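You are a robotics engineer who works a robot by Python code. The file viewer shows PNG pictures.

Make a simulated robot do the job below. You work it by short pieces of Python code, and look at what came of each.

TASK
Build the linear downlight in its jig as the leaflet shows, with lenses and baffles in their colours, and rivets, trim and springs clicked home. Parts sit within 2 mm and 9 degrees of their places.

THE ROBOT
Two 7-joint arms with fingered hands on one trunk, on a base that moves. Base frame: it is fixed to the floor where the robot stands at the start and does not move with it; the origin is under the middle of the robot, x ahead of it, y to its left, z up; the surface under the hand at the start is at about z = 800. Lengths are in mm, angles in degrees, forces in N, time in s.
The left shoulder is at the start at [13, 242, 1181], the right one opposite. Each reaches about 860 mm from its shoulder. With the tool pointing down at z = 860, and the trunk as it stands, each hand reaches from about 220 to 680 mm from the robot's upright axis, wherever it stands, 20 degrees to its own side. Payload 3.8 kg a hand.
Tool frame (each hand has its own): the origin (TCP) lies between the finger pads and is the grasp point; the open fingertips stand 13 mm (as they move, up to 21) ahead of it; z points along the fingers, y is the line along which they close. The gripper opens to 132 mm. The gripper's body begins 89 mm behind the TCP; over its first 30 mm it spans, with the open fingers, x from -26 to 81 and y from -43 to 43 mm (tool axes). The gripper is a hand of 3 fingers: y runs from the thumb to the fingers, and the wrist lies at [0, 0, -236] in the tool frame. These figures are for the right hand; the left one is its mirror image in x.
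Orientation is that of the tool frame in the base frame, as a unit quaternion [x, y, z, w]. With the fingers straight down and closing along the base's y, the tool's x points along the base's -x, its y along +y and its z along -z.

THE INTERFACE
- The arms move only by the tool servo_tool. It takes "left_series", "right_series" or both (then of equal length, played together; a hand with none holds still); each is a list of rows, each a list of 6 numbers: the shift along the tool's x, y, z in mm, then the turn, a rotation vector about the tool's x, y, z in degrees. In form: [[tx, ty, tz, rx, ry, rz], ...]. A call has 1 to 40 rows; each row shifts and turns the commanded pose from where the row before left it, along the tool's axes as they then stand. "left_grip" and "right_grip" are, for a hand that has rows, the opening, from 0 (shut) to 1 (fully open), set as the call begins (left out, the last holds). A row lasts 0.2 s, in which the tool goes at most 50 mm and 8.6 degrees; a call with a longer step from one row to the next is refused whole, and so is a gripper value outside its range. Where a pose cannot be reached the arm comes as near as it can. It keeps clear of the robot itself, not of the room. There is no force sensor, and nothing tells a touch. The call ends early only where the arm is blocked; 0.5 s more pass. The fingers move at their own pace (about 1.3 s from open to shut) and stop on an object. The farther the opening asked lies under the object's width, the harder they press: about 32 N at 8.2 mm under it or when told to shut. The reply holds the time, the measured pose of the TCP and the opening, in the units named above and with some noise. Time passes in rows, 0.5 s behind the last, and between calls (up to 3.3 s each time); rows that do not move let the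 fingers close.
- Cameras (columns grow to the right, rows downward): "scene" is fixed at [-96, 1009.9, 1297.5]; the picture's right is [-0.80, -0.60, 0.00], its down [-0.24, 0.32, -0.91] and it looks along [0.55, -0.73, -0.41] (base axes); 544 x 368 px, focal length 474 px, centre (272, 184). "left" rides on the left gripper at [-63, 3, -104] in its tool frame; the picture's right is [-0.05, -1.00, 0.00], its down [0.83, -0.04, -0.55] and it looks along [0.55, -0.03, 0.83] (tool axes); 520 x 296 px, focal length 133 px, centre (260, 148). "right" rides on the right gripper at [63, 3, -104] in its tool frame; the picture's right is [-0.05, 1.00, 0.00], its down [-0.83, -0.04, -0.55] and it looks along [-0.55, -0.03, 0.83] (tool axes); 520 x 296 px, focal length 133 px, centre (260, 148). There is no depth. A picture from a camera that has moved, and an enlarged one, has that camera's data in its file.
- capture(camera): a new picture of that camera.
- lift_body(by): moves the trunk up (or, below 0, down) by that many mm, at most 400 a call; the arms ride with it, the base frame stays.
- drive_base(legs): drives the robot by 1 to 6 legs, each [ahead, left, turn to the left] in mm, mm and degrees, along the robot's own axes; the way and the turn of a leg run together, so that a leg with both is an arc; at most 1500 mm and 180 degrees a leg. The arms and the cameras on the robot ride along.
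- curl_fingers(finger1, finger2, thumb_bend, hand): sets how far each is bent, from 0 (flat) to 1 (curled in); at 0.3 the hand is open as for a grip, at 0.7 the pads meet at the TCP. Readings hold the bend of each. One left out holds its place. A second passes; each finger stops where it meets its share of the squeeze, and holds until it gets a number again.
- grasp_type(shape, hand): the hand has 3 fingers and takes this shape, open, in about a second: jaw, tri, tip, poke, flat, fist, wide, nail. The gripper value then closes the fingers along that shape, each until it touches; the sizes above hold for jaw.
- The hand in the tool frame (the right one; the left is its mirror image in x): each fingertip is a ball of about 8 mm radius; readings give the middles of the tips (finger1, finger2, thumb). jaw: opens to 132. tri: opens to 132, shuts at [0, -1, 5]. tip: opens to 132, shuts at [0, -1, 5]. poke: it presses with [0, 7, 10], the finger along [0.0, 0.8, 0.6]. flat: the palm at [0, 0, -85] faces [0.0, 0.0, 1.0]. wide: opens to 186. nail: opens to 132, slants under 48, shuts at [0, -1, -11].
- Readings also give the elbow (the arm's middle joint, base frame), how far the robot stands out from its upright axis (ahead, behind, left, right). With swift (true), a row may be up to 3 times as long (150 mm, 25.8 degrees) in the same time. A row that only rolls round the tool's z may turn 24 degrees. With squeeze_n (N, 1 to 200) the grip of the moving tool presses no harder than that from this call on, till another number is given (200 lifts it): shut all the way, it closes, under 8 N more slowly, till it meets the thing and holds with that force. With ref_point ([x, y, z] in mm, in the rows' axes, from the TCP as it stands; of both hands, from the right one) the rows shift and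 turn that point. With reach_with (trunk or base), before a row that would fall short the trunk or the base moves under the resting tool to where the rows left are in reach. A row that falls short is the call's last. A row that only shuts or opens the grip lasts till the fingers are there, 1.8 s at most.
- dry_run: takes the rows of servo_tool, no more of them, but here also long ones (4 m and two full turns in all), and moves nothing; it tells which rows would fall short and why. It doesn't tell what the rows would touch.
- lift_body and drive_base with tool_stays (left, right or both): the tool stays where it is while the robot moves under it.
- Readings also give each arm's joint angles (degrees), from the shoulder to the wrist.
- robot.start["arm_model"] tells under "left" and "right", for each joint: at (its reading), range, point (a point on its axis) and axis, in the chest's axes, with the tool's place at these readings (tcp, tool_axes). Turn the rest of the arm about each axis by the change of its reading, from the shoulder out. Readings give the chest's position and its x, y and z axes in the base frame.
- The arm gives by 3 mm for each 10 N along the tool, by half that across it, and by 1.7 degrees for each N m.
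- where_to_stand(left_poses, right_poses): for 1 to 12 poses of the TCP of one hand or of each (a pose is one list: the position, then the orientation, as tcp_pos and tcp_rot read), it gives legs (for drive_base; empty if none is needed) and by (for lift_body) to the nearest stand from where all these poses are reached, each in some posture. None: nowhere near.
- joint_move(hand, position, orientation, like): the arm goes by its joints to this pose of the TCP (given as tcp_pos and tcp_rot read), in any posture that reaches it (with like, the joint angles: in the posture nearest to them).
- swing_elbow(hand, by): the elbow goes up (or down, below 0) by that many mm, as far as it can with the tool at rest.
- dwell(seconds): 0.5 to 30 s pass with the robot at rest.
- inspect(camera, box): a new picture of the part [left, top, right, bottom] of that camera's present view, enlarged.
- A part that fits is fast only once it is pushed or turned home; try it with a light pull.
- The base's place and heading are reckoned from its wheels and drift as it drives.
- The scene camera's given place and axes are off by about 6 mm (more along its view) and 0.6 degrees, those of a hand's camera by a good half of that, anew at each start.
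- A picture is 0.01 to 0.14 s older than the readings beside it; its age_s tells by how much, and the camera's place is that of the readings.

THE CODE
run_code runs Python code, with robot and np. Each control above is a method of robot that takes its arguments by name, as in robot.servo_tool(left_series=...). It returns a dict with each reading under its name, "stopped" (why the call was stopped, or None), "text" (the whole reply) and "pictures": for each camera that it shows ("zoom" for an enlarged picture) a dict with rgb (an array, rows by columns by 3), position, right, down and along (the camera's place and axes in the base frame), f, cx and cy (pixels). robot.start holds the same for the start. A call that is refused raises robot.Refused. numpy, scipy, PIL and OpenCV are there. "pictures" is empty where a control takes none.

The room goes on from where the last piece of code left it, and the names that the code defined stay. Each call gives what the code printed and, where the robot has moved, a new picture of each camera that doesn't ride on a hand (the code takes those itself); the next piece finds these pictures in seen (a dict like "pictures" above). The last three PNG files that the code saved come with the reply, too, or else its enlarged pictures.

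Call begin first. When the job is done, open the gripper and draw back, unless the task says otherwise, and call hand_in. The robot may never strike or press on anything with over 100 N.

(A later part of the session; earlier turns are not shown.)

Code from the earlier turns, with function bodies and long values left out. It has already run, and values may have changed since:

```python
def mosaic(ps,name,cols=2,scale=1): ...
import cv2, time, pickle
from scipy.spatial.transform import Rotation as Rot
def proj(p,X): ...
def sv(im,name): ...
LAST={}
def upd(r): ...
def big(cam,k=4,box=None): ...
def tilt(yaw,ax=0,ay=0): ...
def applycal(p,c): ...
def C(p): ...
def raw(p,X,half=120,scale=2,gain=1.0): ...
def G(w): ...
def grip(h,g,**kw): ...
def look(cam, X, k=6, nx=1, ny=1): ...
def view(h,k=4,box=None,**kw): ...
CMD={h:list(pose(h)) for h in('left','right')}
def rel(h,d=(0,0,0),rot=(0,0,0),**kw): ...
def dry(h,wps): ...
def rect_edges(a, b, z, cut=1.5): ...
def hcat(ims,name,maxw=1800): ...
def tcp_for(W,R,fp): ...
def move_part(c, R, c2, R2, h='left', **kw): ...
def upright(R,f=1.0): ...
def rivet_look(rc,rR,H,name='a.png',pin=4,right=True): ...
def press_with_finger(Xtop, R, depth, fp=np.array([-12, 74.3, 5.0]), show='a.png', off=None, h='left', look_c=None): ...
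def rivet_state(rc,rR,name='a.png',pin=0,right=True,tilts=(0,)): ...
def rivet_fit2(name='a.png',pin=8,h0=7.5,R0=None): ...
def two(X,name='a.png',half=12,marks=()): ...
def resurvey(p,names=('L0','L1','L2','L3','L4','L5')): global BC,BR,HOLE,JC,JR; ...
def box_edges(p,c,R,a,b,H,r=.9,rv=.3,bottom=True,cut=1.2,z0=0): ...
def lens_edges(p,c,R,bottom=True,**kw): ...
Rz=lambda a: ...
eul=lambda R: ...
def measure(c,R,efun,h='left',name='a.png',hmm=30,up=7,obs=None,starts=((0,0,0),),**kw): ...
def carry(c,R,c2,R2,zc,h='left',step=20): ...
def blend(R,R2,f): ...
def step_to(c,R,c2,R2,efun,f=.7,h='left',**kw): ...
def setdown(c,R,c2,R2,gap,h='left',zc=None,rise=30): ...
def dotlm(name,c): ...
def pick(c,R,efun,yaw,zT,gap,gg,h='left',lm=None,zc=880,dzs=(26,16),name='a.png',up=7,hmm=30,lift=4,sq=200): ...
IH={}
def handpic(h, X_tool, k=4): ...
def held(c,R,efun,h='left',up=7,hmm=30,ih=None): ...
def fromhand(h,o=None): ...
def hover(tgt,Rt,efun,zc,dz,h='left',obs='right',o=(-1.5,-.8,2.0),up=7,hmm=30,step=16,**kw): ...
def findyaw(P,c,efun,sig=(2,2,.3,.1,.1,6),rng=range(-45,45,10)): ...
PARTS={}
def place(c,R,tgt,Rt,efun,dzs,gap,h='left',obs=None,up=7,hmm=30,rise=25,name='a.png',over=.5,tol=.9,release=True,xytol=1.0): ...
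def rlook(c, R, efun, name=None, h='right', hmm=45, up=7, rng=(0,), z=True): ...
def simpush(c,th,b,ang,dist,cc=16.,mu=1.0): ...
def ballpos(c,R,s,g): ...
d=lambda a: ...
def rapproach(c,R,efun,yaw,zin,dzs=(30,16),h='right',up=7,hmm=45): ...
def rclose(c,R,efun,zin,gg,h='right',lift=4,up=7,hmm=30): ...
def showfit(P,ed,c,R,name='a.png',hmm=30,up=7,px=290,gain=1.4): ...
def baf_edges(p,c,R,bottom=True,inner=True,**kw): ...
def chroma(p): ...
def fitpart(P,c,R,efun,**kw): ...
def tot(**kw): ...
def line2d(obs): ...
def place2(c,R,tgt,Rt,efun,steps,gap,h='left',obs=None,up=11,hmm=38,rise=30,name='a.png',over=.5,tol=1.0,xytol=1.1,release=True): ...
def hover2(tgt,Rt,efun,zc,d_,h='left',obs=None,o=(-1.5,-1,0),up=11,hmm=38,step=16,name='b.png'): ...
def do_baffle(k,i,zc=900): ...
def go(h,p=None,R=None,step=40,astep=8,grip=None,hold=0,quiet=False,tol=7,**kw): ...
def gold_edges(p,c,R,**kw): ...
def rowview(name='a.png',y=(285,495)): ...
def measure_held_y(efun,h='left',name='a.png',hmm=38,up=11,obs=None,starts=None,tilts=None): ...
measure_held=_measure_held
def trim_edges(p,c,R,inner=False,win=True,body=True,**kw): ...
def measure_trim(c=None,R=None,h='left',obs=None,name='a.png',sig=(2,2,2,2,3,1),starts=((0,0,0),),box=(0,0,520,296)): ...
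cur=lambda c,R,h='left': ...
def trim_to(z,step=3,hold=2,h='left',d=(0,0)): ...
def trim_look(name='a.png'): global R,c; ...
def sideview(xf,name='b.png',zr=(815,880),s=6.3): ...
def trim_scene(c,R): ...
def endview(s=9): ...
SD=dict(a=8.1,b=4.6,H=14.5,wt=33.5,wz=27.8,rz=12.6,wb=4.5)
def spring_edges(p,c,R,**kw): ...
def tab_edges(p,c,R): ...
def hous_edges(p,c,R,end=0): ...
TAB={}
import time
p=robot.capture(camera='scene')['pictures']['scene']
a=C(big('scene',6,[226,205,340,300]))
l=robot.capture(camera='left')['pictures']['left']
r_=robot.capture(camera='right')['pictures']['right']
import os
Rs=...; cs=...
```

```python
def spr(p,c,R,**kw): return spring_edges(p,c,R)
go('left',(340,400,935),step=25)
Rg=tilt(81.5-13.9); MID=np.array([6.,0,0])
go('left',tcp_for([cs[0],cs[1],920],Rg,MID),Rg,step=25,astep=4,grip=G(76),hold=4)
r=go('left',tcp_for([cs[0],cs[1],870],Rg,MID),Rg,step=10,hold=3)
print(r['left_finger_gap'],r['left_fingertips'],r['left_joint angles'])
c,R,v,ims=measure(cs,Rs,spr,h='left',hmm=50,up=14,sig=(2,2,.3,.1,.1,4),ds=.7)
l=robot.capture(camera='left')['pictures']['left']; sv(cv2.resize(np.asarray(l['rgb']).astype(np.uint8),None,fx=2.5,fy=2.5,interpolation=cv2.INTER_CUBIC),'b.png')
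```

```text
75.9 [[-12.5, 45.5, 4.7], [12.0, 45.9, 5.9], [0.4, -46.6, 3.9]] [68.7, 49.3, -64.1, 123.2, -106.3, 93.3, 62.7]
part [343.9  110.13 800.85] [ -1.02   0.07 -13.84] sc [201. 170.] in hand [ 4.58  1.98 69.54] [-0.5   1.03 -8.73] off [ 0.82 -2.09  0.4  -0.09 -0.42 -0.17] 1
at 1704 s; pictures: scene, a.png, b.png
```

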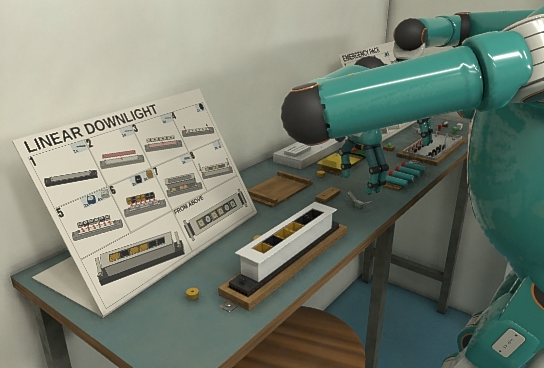

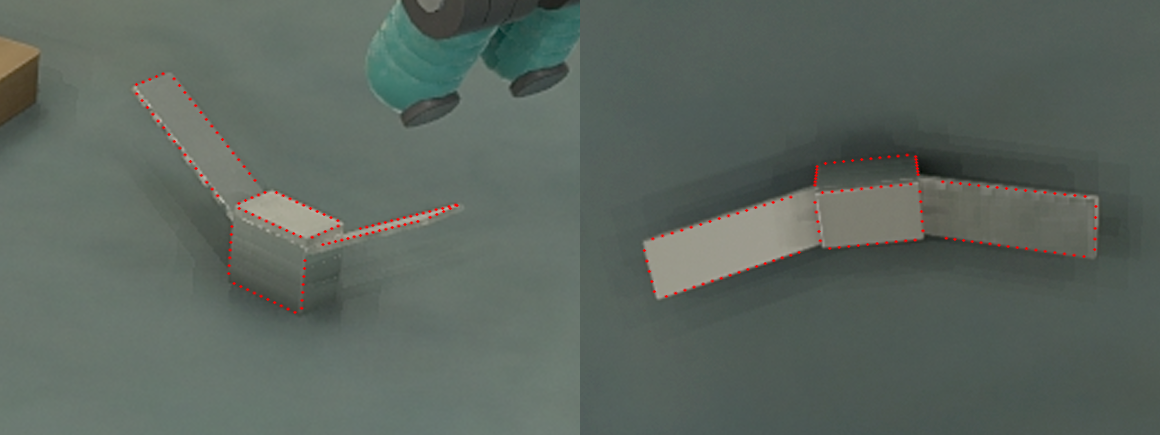

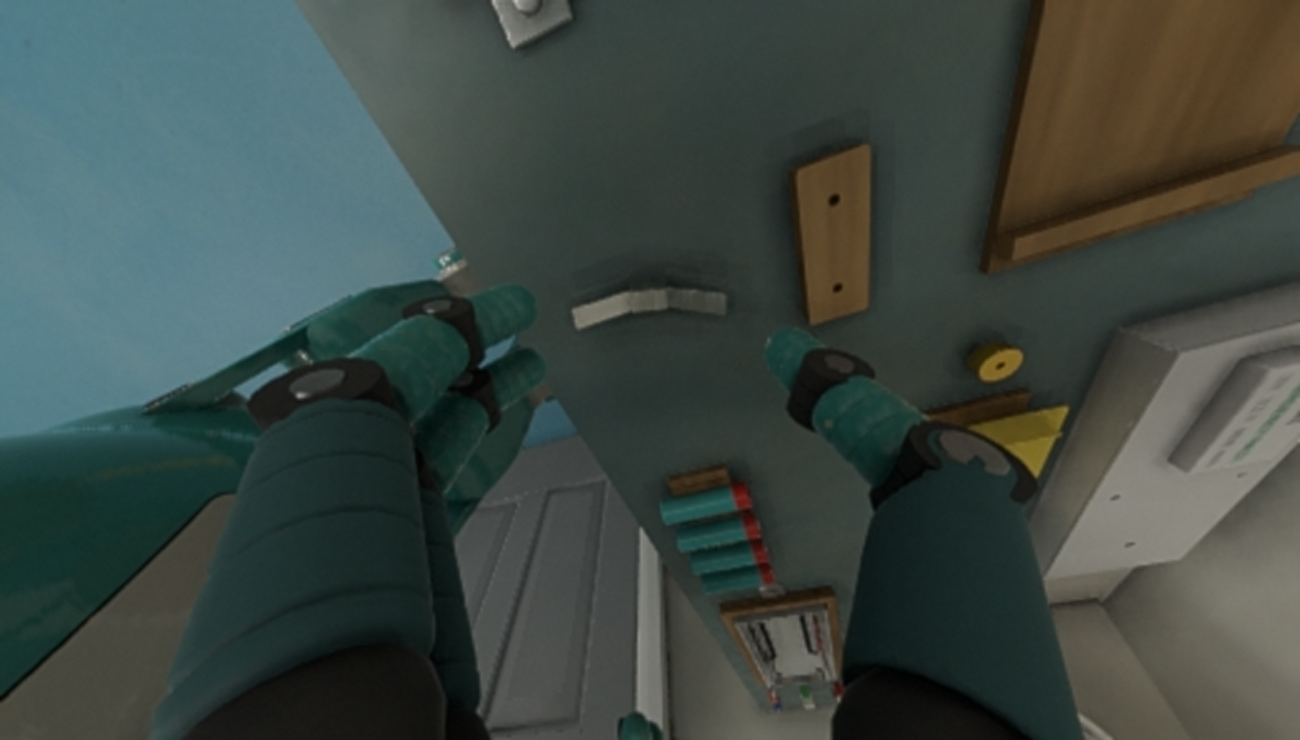

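```python
ims=[]
for dz in (48,38):
    go('left',tcp_for(c+[0,0,dz],Rg,MID),Rg,step=5,hold=3)
    c,R,im=rlook(c,R,spr,h='left',hmm=60,up=14); ims+=im
    print('  in hand',CMD['left'][1].inv().apply(c-CMD['left'][0]).round(2), LAST['left_fingertips'])
a=look('scene',c+[0,0,20]); ims.append(raw(a,c+[0,0,25],160,2,1.5))
hcat(ims,'a.png')
```

```text
seen [342.59 113.23 801.59] [ -1.4  -0.2 -13.2] sc [121.] reading-cmd [ 1.1 -1.7  2.5]
  in hand [ 3.64  2.39 47.26] [[-12.5, 45.5, 4.7], [12.0, 45.9, 5.9], [0.4, -46.6, 3.9]]
seen [343.6  112.53 801.63] [ -1.9  -0.3 -13. ] sc [124.] reading-cmd [-0.1 -3.1 -0.9]
  in hand [ 6.25 -1.2  37.95] [[-12.5, 45.5, 4.7], [12.0, 45.9, 5.9], [0.4, -46.6, 3.9]]
at 1707 s; pictures: scene, a.png
```

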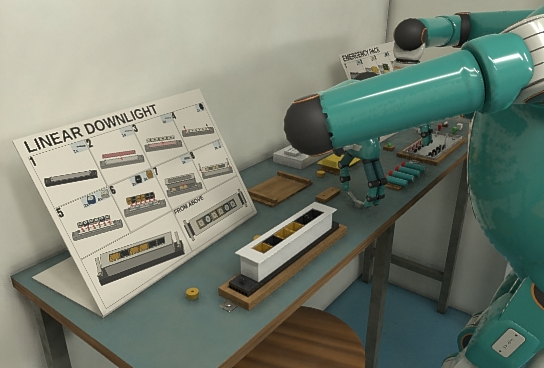

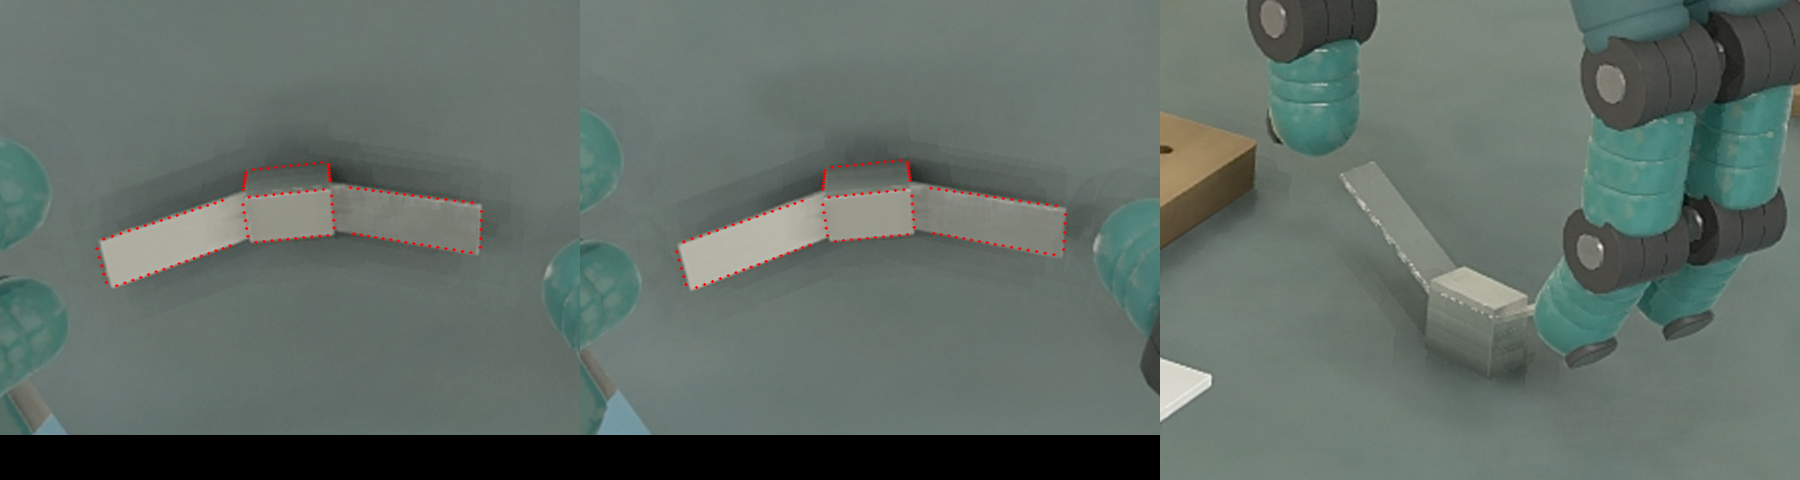

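```python
R=Rz(-13.3); Rg=tilt(81.7-13.3); c=np.array([343.2,112.8,801.6])
go('left',tcp_for(c+[0,0,30.3],Rg,MID),Rg,step=2.5,hold=3)
ims=[]
c,R_,im=rlook(c,R,spr,h='left',hmm=60,up=18); ims+=im
print('  in hand',CMD['left'][1].inv().apply(c-CMD['left'][0]).round(2), LAST['left_fingertips'])
def tipsW(h):
    T,Rt=CMD[h]; return [T+Rt.apply(t) for t in LAST[h+'_fingertips']]
print([R.inv().apply(t-c).round(1) for t in tipsW('left')])
a=look('scene',c+[0,0,20]); ims.append(raw(a,c+[0,0,25],160,2,1.5))
b=look('right',c+[0,0,20]); ims.append(raw(b,c+[0,0,25],160,2,1.5))
hcat(ims,'a.png')
```

```text
seen [343.99 113.77 804.03] [  0.   -0.2 -13.1] sc [118.] reading-cmd [ 0.4 -2.2  0.8]
  in hand [ 4.81 -0.38 27.87] [[-12.5, 45.5, 4.7], [12.0, 45.9, 5.9], [0.4, -46.6, 3.9]]
[array([-42.9,  23.7,  23.2]), array([-46.8,  -0.4,  22. ]), array([46.4, -2.3, 24. ])]
at 1709 s; pictures: scene, a.png
```

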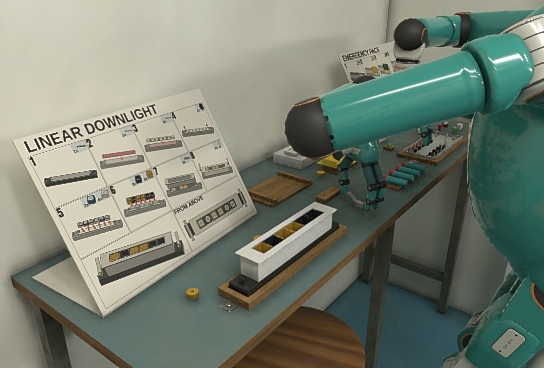

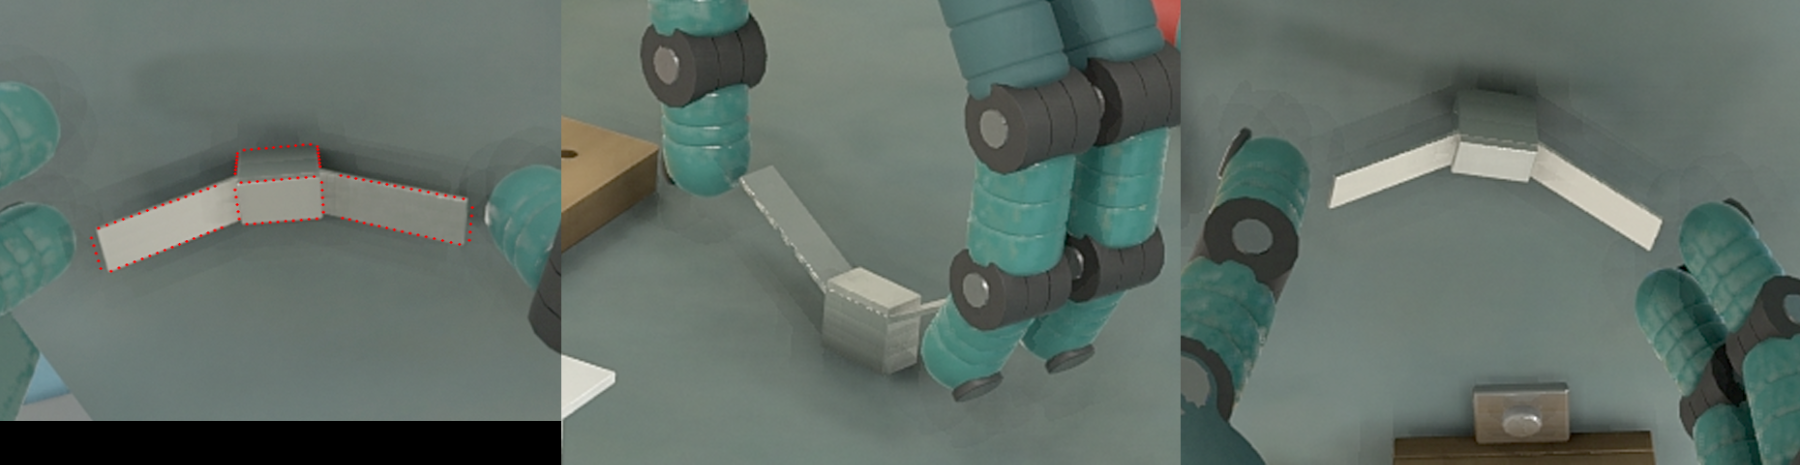

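```python
def balls(im_p,h,rgb=None):
    im=np.asarray(im_p['rgb']).astype(np.uint8).copy() if rgb is None else rgb
    o=np.array(im_p['position'])
    for t in tipsW(h):
        d=(t-o)/np.linalg.norm(t-o); u=np.cross(d,[0,0.3,1]); u/=np.linalg.norm(u); w=np.cross(d,u)
        X=np.array([t+8*(np.cos(a)*u+np.sin(a)*w) for a in np.linspace(0,2*np.pi,60)]); uv,_=proj(im_p,X)
        for q in uv: cv2.circle(im,(int(round(q[0]-.5)),int(round(q[1]-.5))),1,(255,255,0),-1)
    return im
def sfit(h,c,R,free=False,name=None,rolls=(0,),pitches=(0,),dd=(-3,-1.5,0,1.5,3)):
    upd(robot.dwell(seconds=.5)); T,Rt=CMD[h]; q=handpic(h,Rt.inv().apply(c+[0,0,18]-T),k=3)
    ray=c+[0,0,18]-np.array(q['position']); ray/=np.linalg.norm(ray)
    sig=(2,2,2,3,3,4) if free else (3,3,2,.02,.02,5)
    F=[fitpart([q],c+ray*d+R.apply(s),R*Rot.from_euler('xy',[ro,pi],degrees=True),spr,sig=sig,ds=.7) for d in dd for s in ((0,0,0),(0,1.3,0),(0,-1.3,0),(1.3,0,0),(-1.3,0,0)) for ro in rolls for pi in pitches]
    f=max(F,key=lambda f:sum(f[3])); c,R=f[0],f[1]; IH[h]=(Rt.inv().apply(c-T),Rt.inv()*R)
    print('seen',c.round(2),eul(R).round(1),'sc',np.round(f[3]),'in hand',IH[h][0].round(2),'balls in spring frame',[R.inv().apply(t-c).round(1).tolist() for t in tipsW(h)],'gap',LAST[h+'_finger_gap'])
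    q2=dict(q); q2['rgb']=balls(q,h)
    im=showfit([q2],f[2],c,R,name,hmm=62,up=20,gain=1.6,px=450)
    return c,R,im
t0=time.time()
c,R,im=sfit('left',np.array([343.2,112.8,801.6]),Rz(-13.3),name='a.png'); print(time.time()-t0)
```

```text
seen [343.9  113.46 803.55] [ -0.   -0.  -13.3] sc [175.] in hand [ 5.13 -0.41 28.35] balls in spring frame [[-42.9, 24.1, 23.7], [-46.8, -0.1, 22.5], [46.4, -2.0, 24.4]] gap 75.9
9.201292753219604
at 1710 s; pictures: scene, a.png
```

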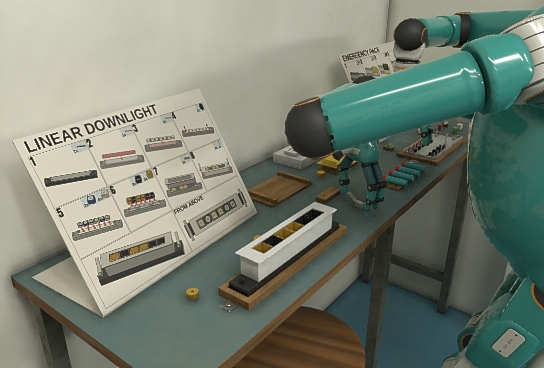

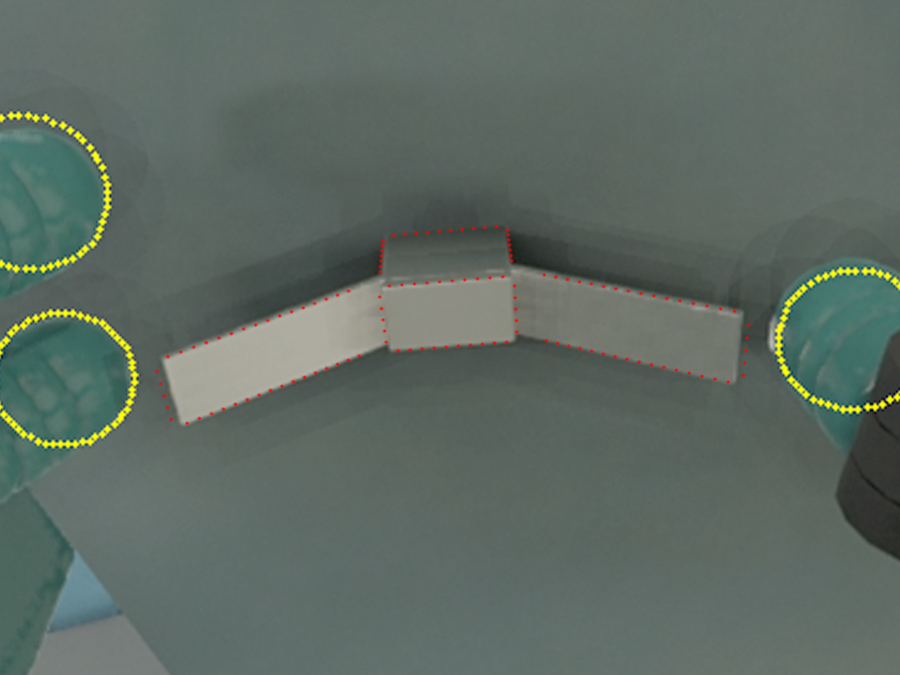

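```python
def spr(p,c,R,**kw):
    E=spring_edges(p,c,R); d=SD
    for s in (1,-1):
        for k in range(4): E.append(((s*d['wt'],-d['wb']+.6+.15*k,d['wz']),(s*d['wt'],d['wb']-.6-.1*k,d['wz'])))
    return E
c,R,im=sfit('left',np.array([343.2,112.8,801.6]),Rz(-13.3),name='a.png',dd=(-2,0,2))
```

```text
seen [343.57 112.08 801.12] [ -0.    0.  -13.4] sc [253.] in hand [ 6.54 -0.61 30.78] balls in spring frame [[-42.9, 25.4, 26.1], [-46.8, 1.2, 24.9], [46.4, -0.5, 26.9]] gap 75.9
at 1710 s; pictures: scene, a.png
```

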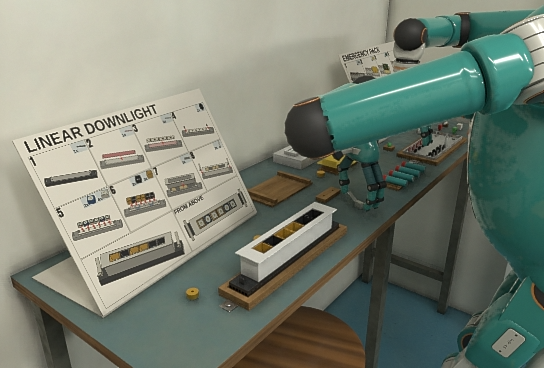

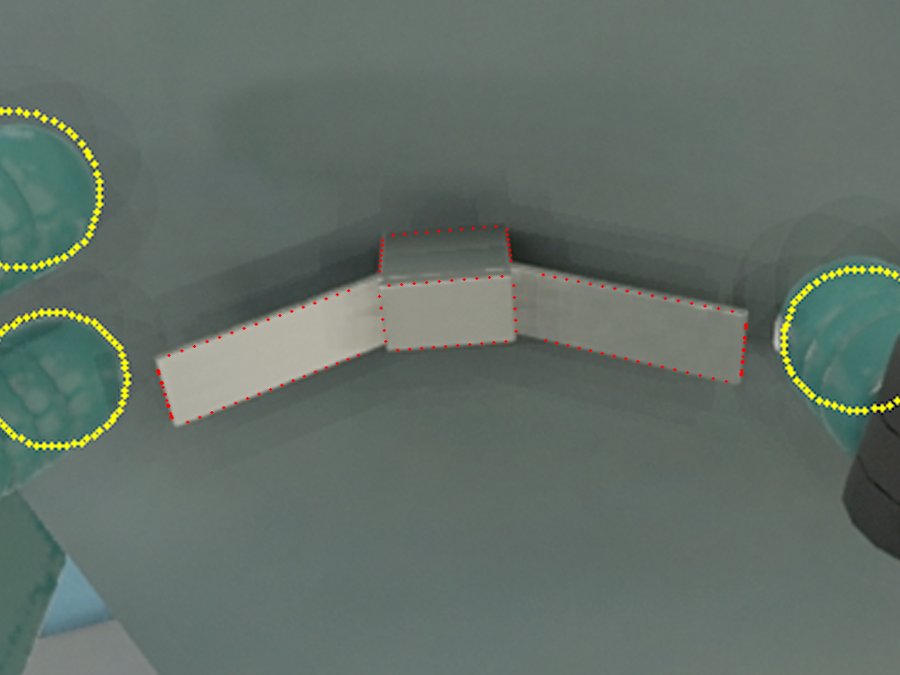

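```python
Rg=tilt(81.7-13.3,-2,0)
go('left',CMD['left'][0]+[0,0,-1],Rg,step=1,astep=1,grip=G(70),hold=6)
c,R,i1=sfit('left',c,R,dd=(-2,0,2))
hcat(i1,'a.png')
```

```text
seen [343.4  112.68 801.24] [ -0.    0.  -13.9] sc [240.] in hand [ 6.03 -1.26 29.63] balls in spring frame [[-40.3, 23.5, 26.7], [-43.9, 0.4, 26.5], [44.0, 0.1, 23.6]] gap 70.2
at 1713 s; pictures: scene, a.png
```

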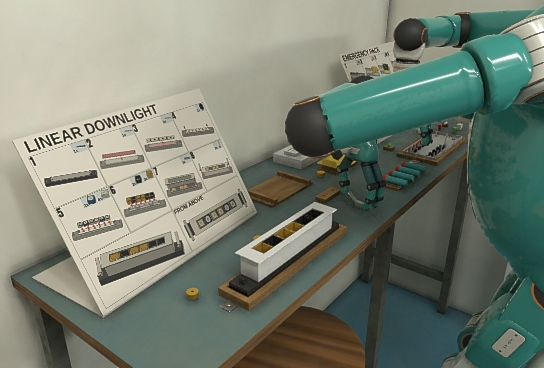

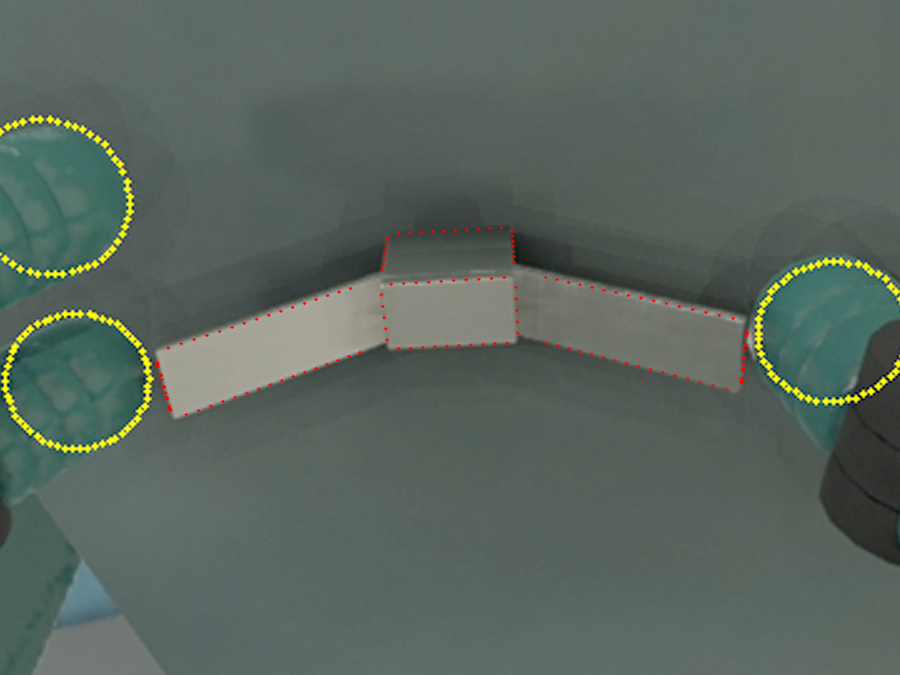

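```python
Rg=tilt(81.7-13.5,-1.2,0)
go('left',CMD['left'][0]+[0,0,-.4],Rg,step=1,astep=1,hold=2)
grip('left',G(66),squeeze_n=200); rel('left',hold=4)
c,R,i1=sfit('left',c,Rz(-13.9),dd=(-2,0,2),free=True)
grip('left',G(61.5),squeeze_n=200); rel('left',hold=4)
c,R,i2=sfit('left',c,R,dd=(-2,0,2),free=True)
print(LAST['left_fingertips'],LAST['left_bend'])
a=look('scene',c+[0,0,20]); b=look('right',c+[0,0,20])
hcat(i1+i2,'a.png'); hcat([raw(a,c+[0,0,25],160,2,1.5),raw(b,c+[0,0,25],160,2,1.5)],'b.png')
```

```text
seen [343.5  111.58 800.53] [ -3.2  -2.1 -12.9] sc [212.] in hand [ 7.02 -1.38 29.95] balls in spring frame [[-37.4, 23.8, 28.2], [-42.1, 0.1, 27.6], [42.8, -0.8, 23.4]] gap 66.2
seen [344.24 115.09 806.46] [ -1.2  -5.  -10.4] sc [183.] in hand [ 3.49 -0.64 24.04] balls in spring frame [[-30.7, 21.7, 23.1], [-39.2, -0.0, 22.7], [41.4, -5.0, 15.6]] gap 60.7
[[-11.8, 36.1, 4.9], [11.2, 40.1, 5.7], [0.2, -40.2, 4.0]] [0.53, 0.5, 0.52]
at 1718 s; pictures: scene, a.png, b.png
```

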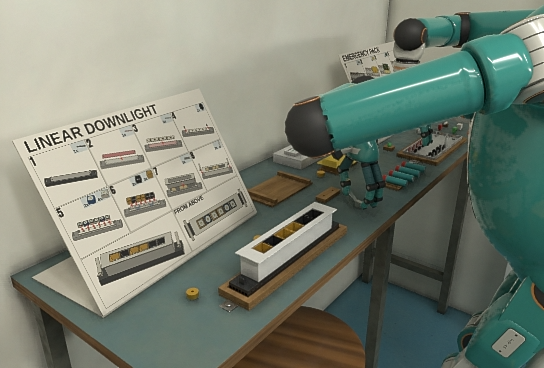

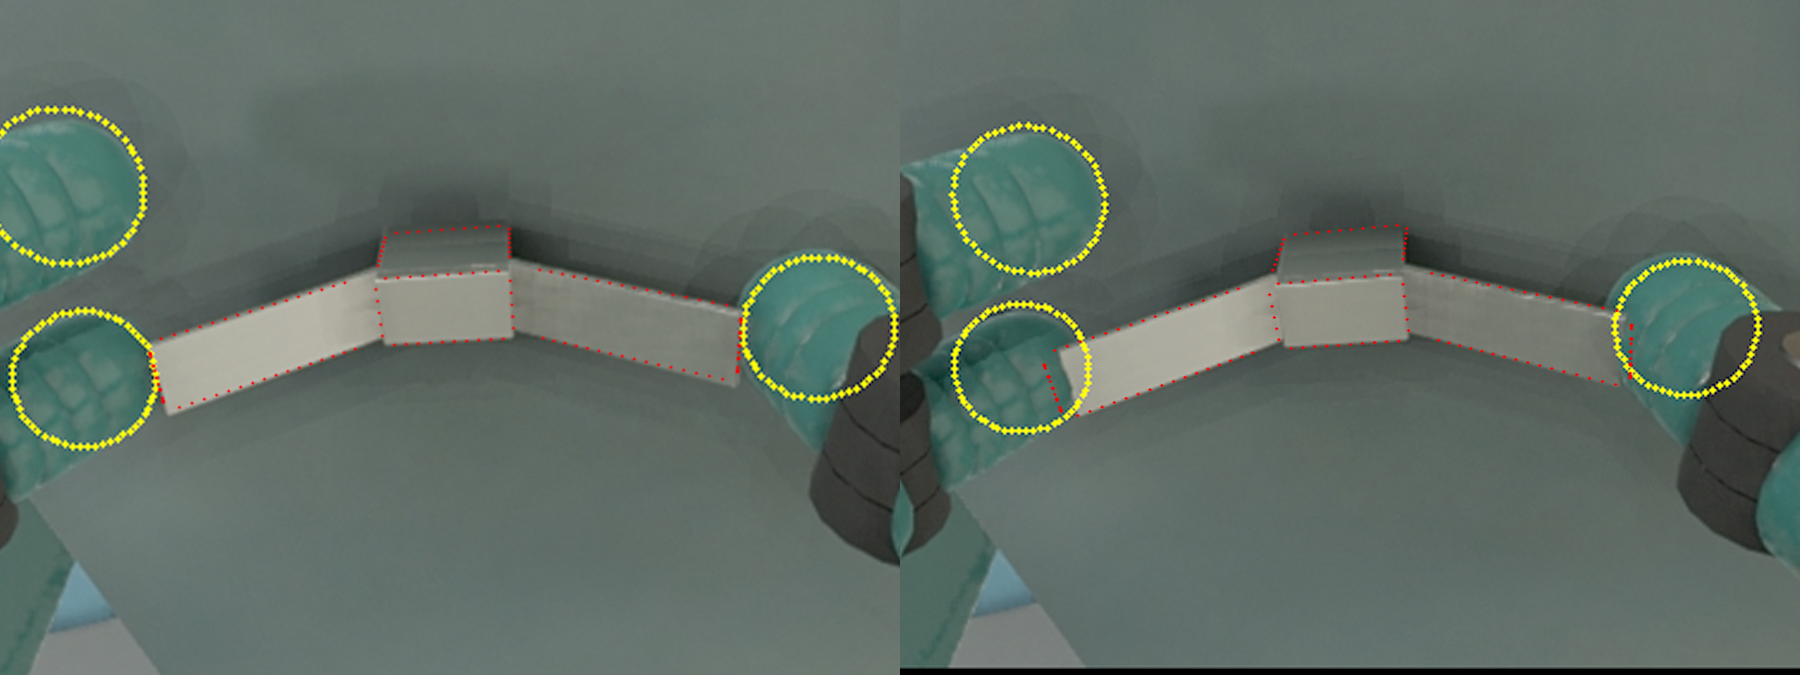

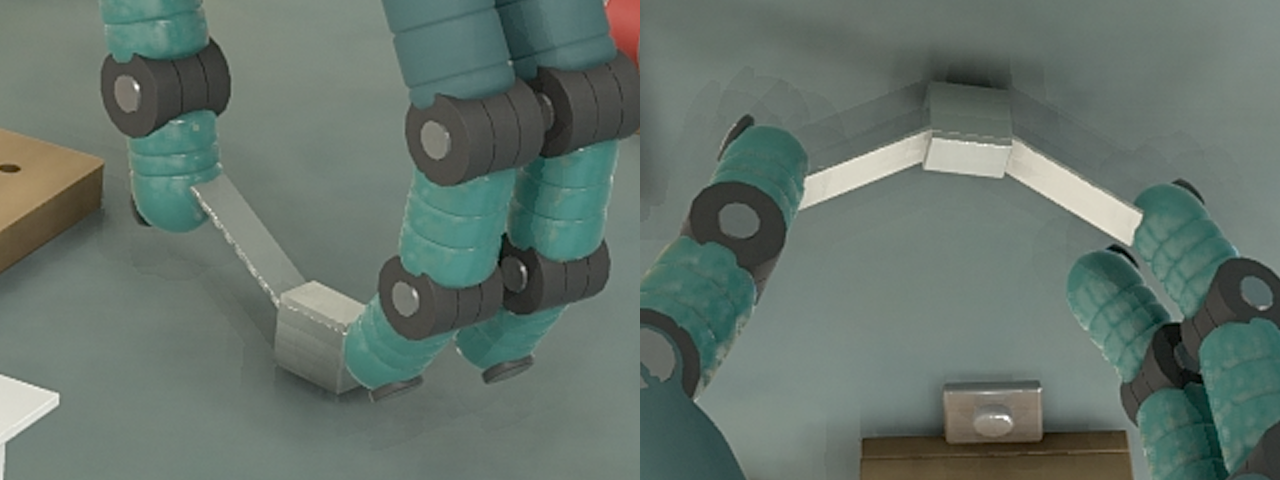

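```python
def spr2(p,c,R,**kw):
    # held: the tips are hidden in the pads
    d=SD; a,b,H=d['a'],d['b'],d['H']; o_=R.inv().apply(np.array(p['position'])-c); E=[]
    E+=rect_edges(a,b,H,cut=.6)*2
    sy=np.sign(o_[1])
    if abs(o_[1])>b+8:
        E+=[((-a+.6,sy*b,0),(a-.6,sy*b,0))]*2
        for s in (1,-1): E+=[((s*a,sy*b,.6),(s*a,sy*b,d['rz']-1.5))]*2
    for s in (1,-1):
        for t in (1,-1):
            A=np.array([s*a,t*d['wb'],d['rz']]); B=np.array([s*d['wt'],t*d['wb'],d['wz']]); E.append((A+(B-A)*.12,A+(B-A)*.88))
    return E
r=rel('left',[0,0,5],step=1.5,hold=3); print(r['left_fingertips'],r['left_bend'],r['left_finger_gap'])
IH['left']=(np.array([6.3,-1,29.5]),CMD['left'][1].inv()*Rz(-13.5))
c,R,v,ims=measure_held(spr2,h='left',obs='right',hmm=45,up=14,name='a.png')
a=look('scene',c+[0,0,20]); b=look('right',c+[0,0,20]); hcat([raw(a,c+[0,0,20],160,2,1.5),raw(b,c+[0,0,20],160,2,1.5)],'b.png')
```

```text
[[-11.8, 36.1, 4.9], [11.2, 40.1, 5.7], [0.2, -40.2, 4.0]] [0.53, 0.5, 0.52] 60.7
part [344.91 111.18 806.35] [  1.6  -1.5 -13.5] sc [ 71. 167. 158.] in hand [ 6.05 -0.31 29.42] [ 2.7 -1.3 -8.7] off [ 2.1 -1.7  0.3] 1
at 1721 s; pictures: scene, a.png, b.png
```

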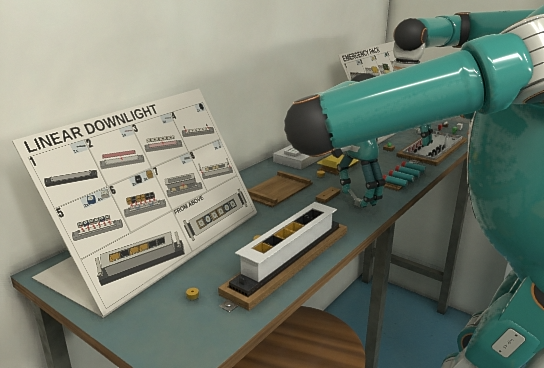

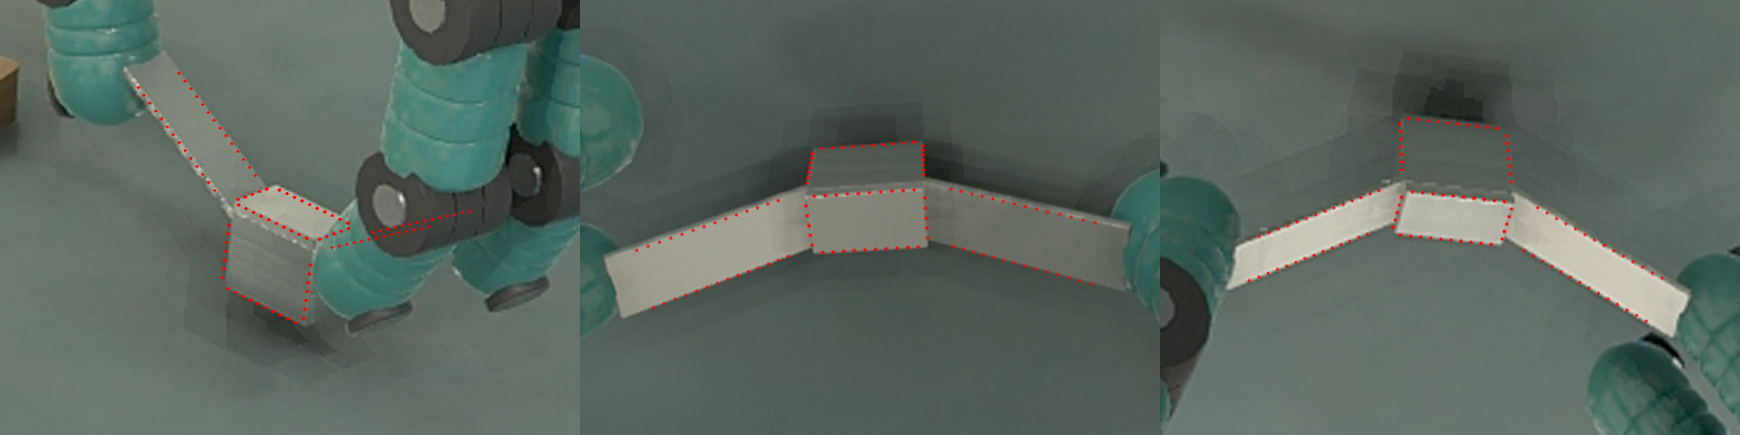

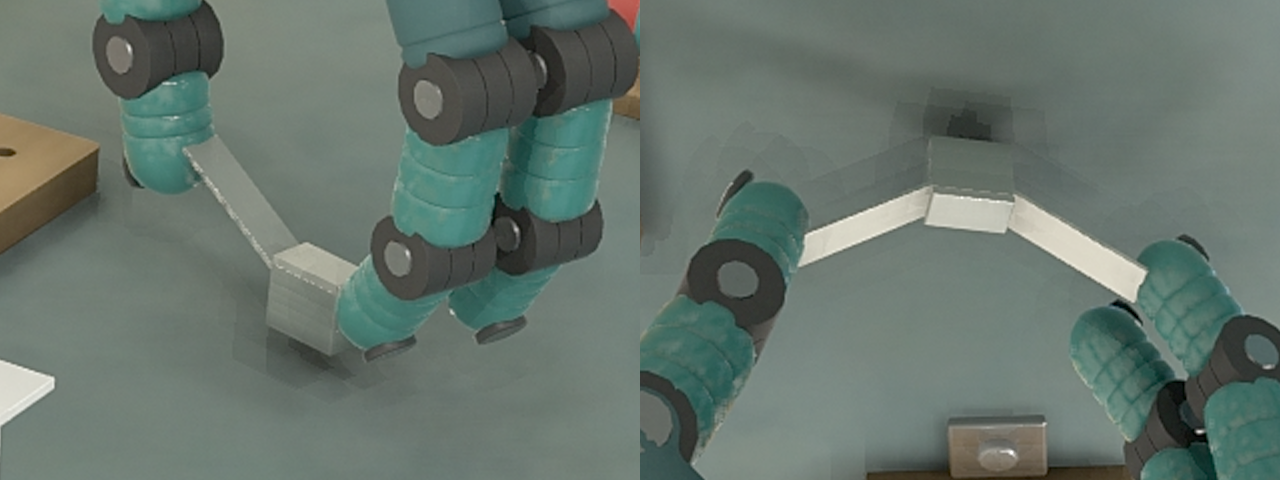

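```python
upd(robot.dwell(seconds=6))
c,R,v,ims=measure_held(spr2,h='left',obs='right',hmm=45,up=14,name=None,starts=((0,0,0),(0,0,1.2),(0,0,-1.2)))
r=rel('left',[0,0,20],step=4,hold=3); print(r['left_fingertips'],r['left_bend'],r['left_finger_gap'])
c,R,v,ims=measure_held(spr2,h='left',obs='right',hmm=45,up=14,name='a.png',starts=((0,0,0),(0,0,1.2),(0,0,-1.2)))
c3=np.array([385,150,875.]); Rh=tilt(81.5,-1.2)
print(dry('left',[(CMD['left'][0]+[0,0,50],CMD['left'][1]),((385,150,905),Rh),((385,530,905),Rh),((340,530,905),Rh),((340,530,855),Rh)]))
```

```text
part [344.81 111.24 806.36] [  1.4  -1.4 -13.5] sc [ 79. 166. 150.] in hand [ 6.08 -0.22 29.39] [ 2.6 -1.2 -8.7] off [ 2.1 -1.7  0.3] 1
[[-11.8, 36.1, 4.9], [11.2, 40.1, 5.7], [0.2, -40.2, 4.0]] [0.53, 0.5, 0.52] 60.7
part [343.73 112.25 826.48] [  1.4  -1.2 -13.7] sc [108. 191. 172.] in hand [ 5.84 -0.13 28.95] [ 2.3 -1.3 -8.3] off [ 0.9 -0.8 -0.1] 1
every row is in reach
at 1731 s; pictures: scene, a.png
```

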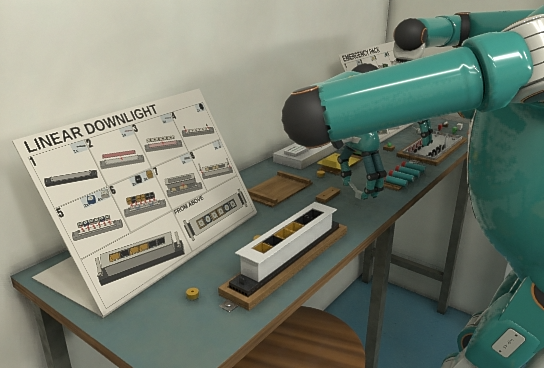

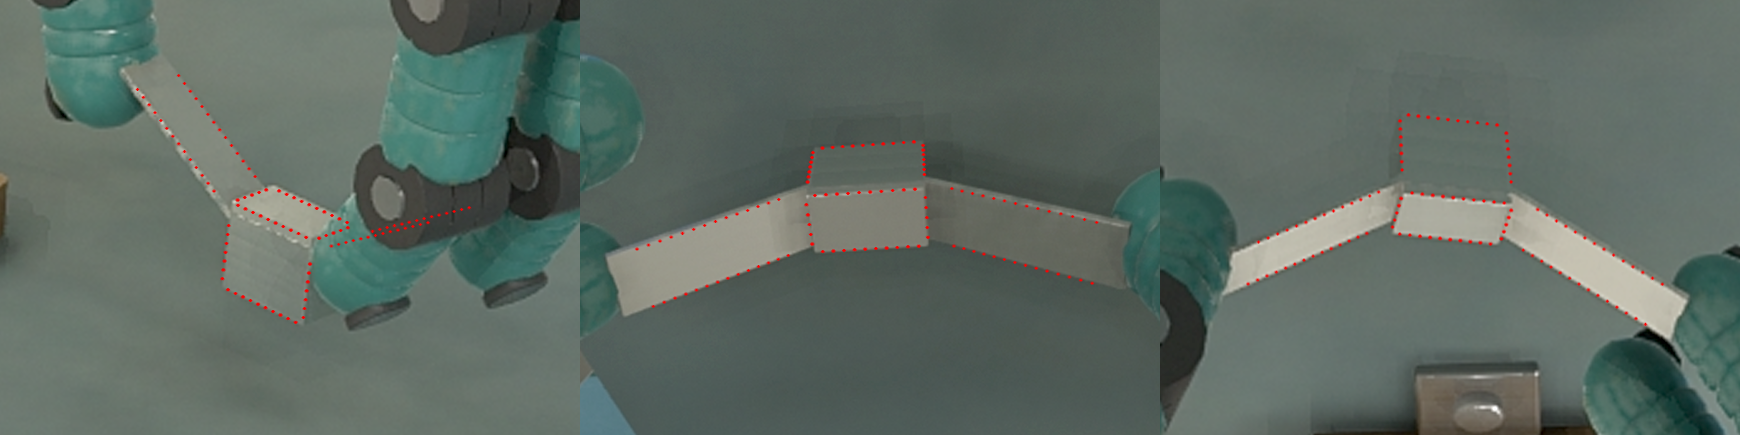

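```python
Rt=Rz(-0.17)
move_part(c,R,np.r_[c[:2],878],R,step=6); c,R=fromhand('left')
move_part(c,R,[380,170,878],Rt,step=10,astep=2); c,R=fromhand('left')
r=move_part(c,R,[380,530,878],Rt,step=14,astep=2); print(r['left_fingertips'],r['left_joint angles'])
c,R=fromhand('left'); move_part(c,R,[341.5,528,878],Rt,step=8); r=rel('left',[0,0,-24],step=4,hold=3); print(r['left_fingertips'])
c,R,v,ims=measure_held(spr2,h='left',hmm=45,up=10,name='a.png')
a=look('scene',TAB[1]+[0,0,18]); b=look('left',TAB[1]+[0,0,18],k=4); hcat([raw(a,TAB[1]+[0,0,18],200,2,1.7),raw(b,TAB[1]+[0,0,18],200,2,1.7)],'b.png')
```

```text
go: off by [ 1.32 -2.75 -2.85] [-0.15 -0.07  0.02]
[[-11.8, 36.1, 4.9], [11.2, 40.1, 5.7], [0.2, -40.2, 4.0]] [44.7, 96.7, -49.3, 91.6, -80.0, 76.3, -0.8]
[[-11.8, 36.1, 4.9], [11.2, 40.1, 5.7], [0.2, -40.2, 4.0]]
part [341.77 526.42 853.45] [-0.4  1.2 -1.3] sc [134. 189.] in hand [ 5.59 -0.05 28.62] [ 1.  -1.2 -7.3] off [ 0.3 -1.7 -0.9] 2
at 1744 s; pictures: scene, a.png, b.png
```

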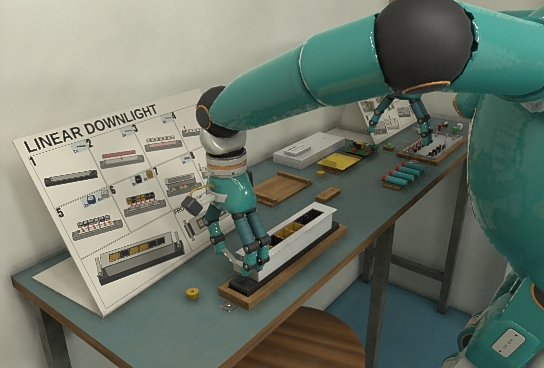

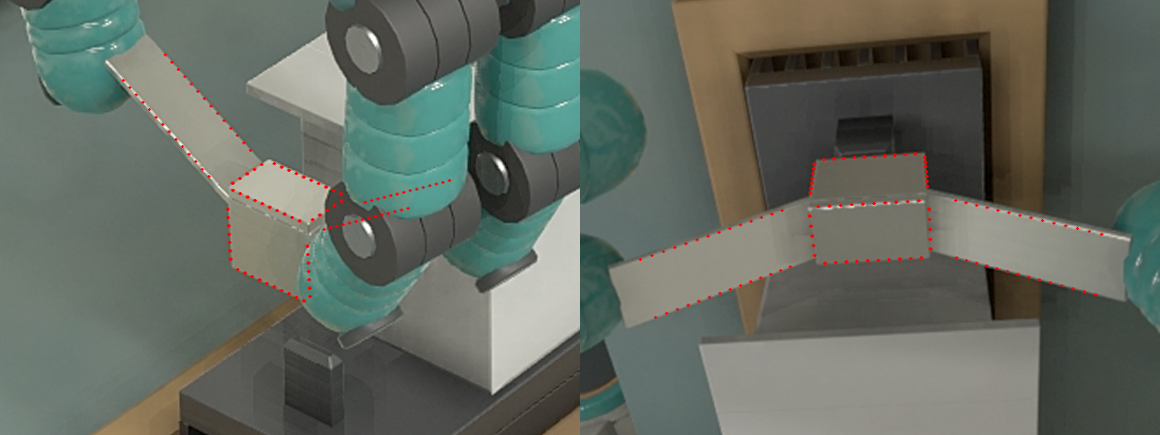

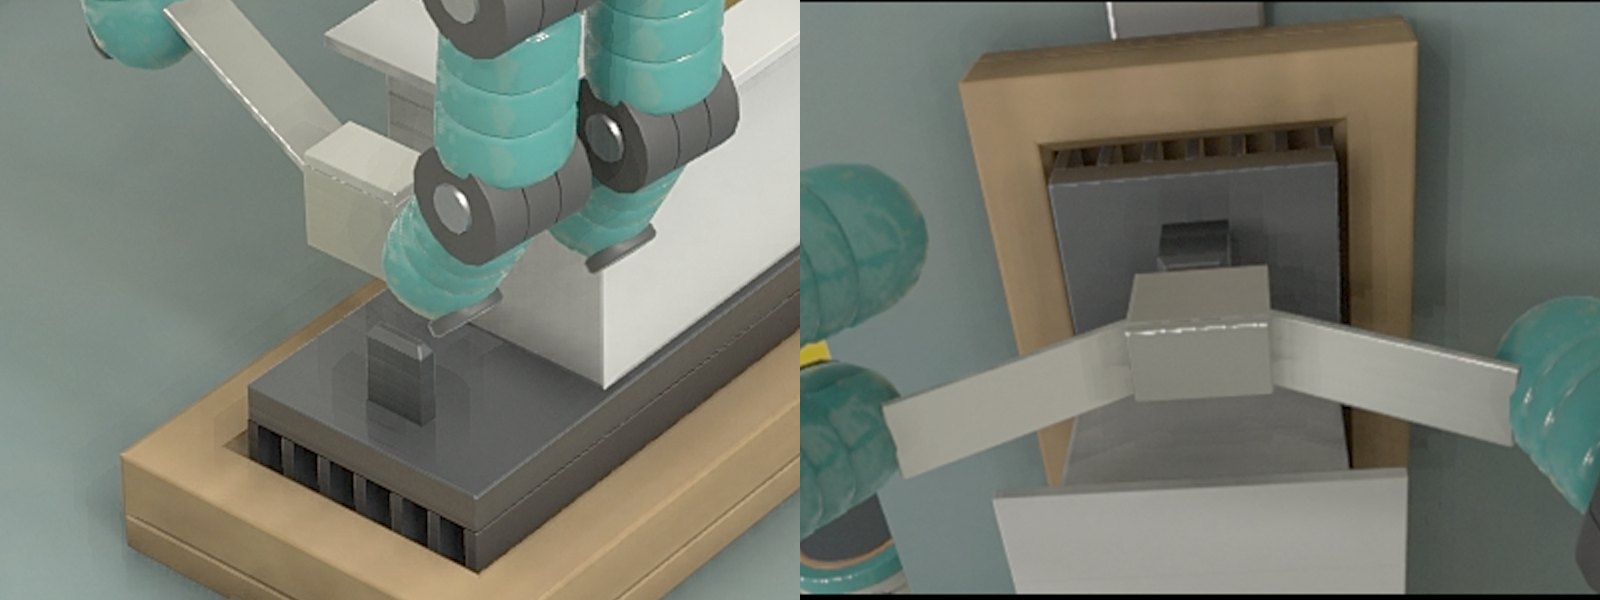

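```python
def tabE(p,c,R,**kw):
    o_=R.inv().apply(np.array(p['position'])-c); sy=np.sign(o_[1]); sx=np.sign(o_[0]); a,b,H=5,1.5,TABH; E=[]
    E+=[((-a+.4,sy*b,0),(a-.4,sy*b,0))]
    for s in (1,-1): E.append(((s*a,sy*b,.5),(s*a,sy*b,H-.5)))
    if abs(o_[0])>40: E+=[((sx*a,-sy*b,.5),(sx*a,-sy*b,H-.5)),((sx*a,-b+.2,0),(sx*a,b-.2,0))]
    return E
TABH=10.5
def pics(h,X,obs=None):
    v=view(h,3,[0,0,520,197],verbose=False,sig=(1.2,.12))
    P=[look('scene',X),applycal(look(h,X,k=5),v['dc'])]
    return P,v
P,v=pics('left',TAB[1]+[0,0,15])
F=[fitpart(P,TAB[1]+np.array(s,float),Rt,tabE,sig=(2,2,.5,.02,.02,.05),ds=.4) for s in [(0,0,0),(0,1,0),(0,-1,0),(1,0,0),(-1,0,0),(0,0,.5)]]
for f in F: print(f[0].round(2),np.round(f[3]))
f=max(F,key=lambda f:sum(f[3])); showfit(P,f[2],f[0],f[1],'a.png',hmm=14,up=6,px=420,gain=2.2)
```

```text
[339.81 524.29 826.93] [77. 60.]
[339.81 524.29 826.92] [77. 60.]
[339.81 524.29 826.93] [77. 60.]
[339.81 524.29 826.93] [77. 60.]
[339.81 524.29 826.92] [77. 60.]
[339.81 524.29 826.92] [77. 60.]
at 1744 s; pictures: scene, a.png
```

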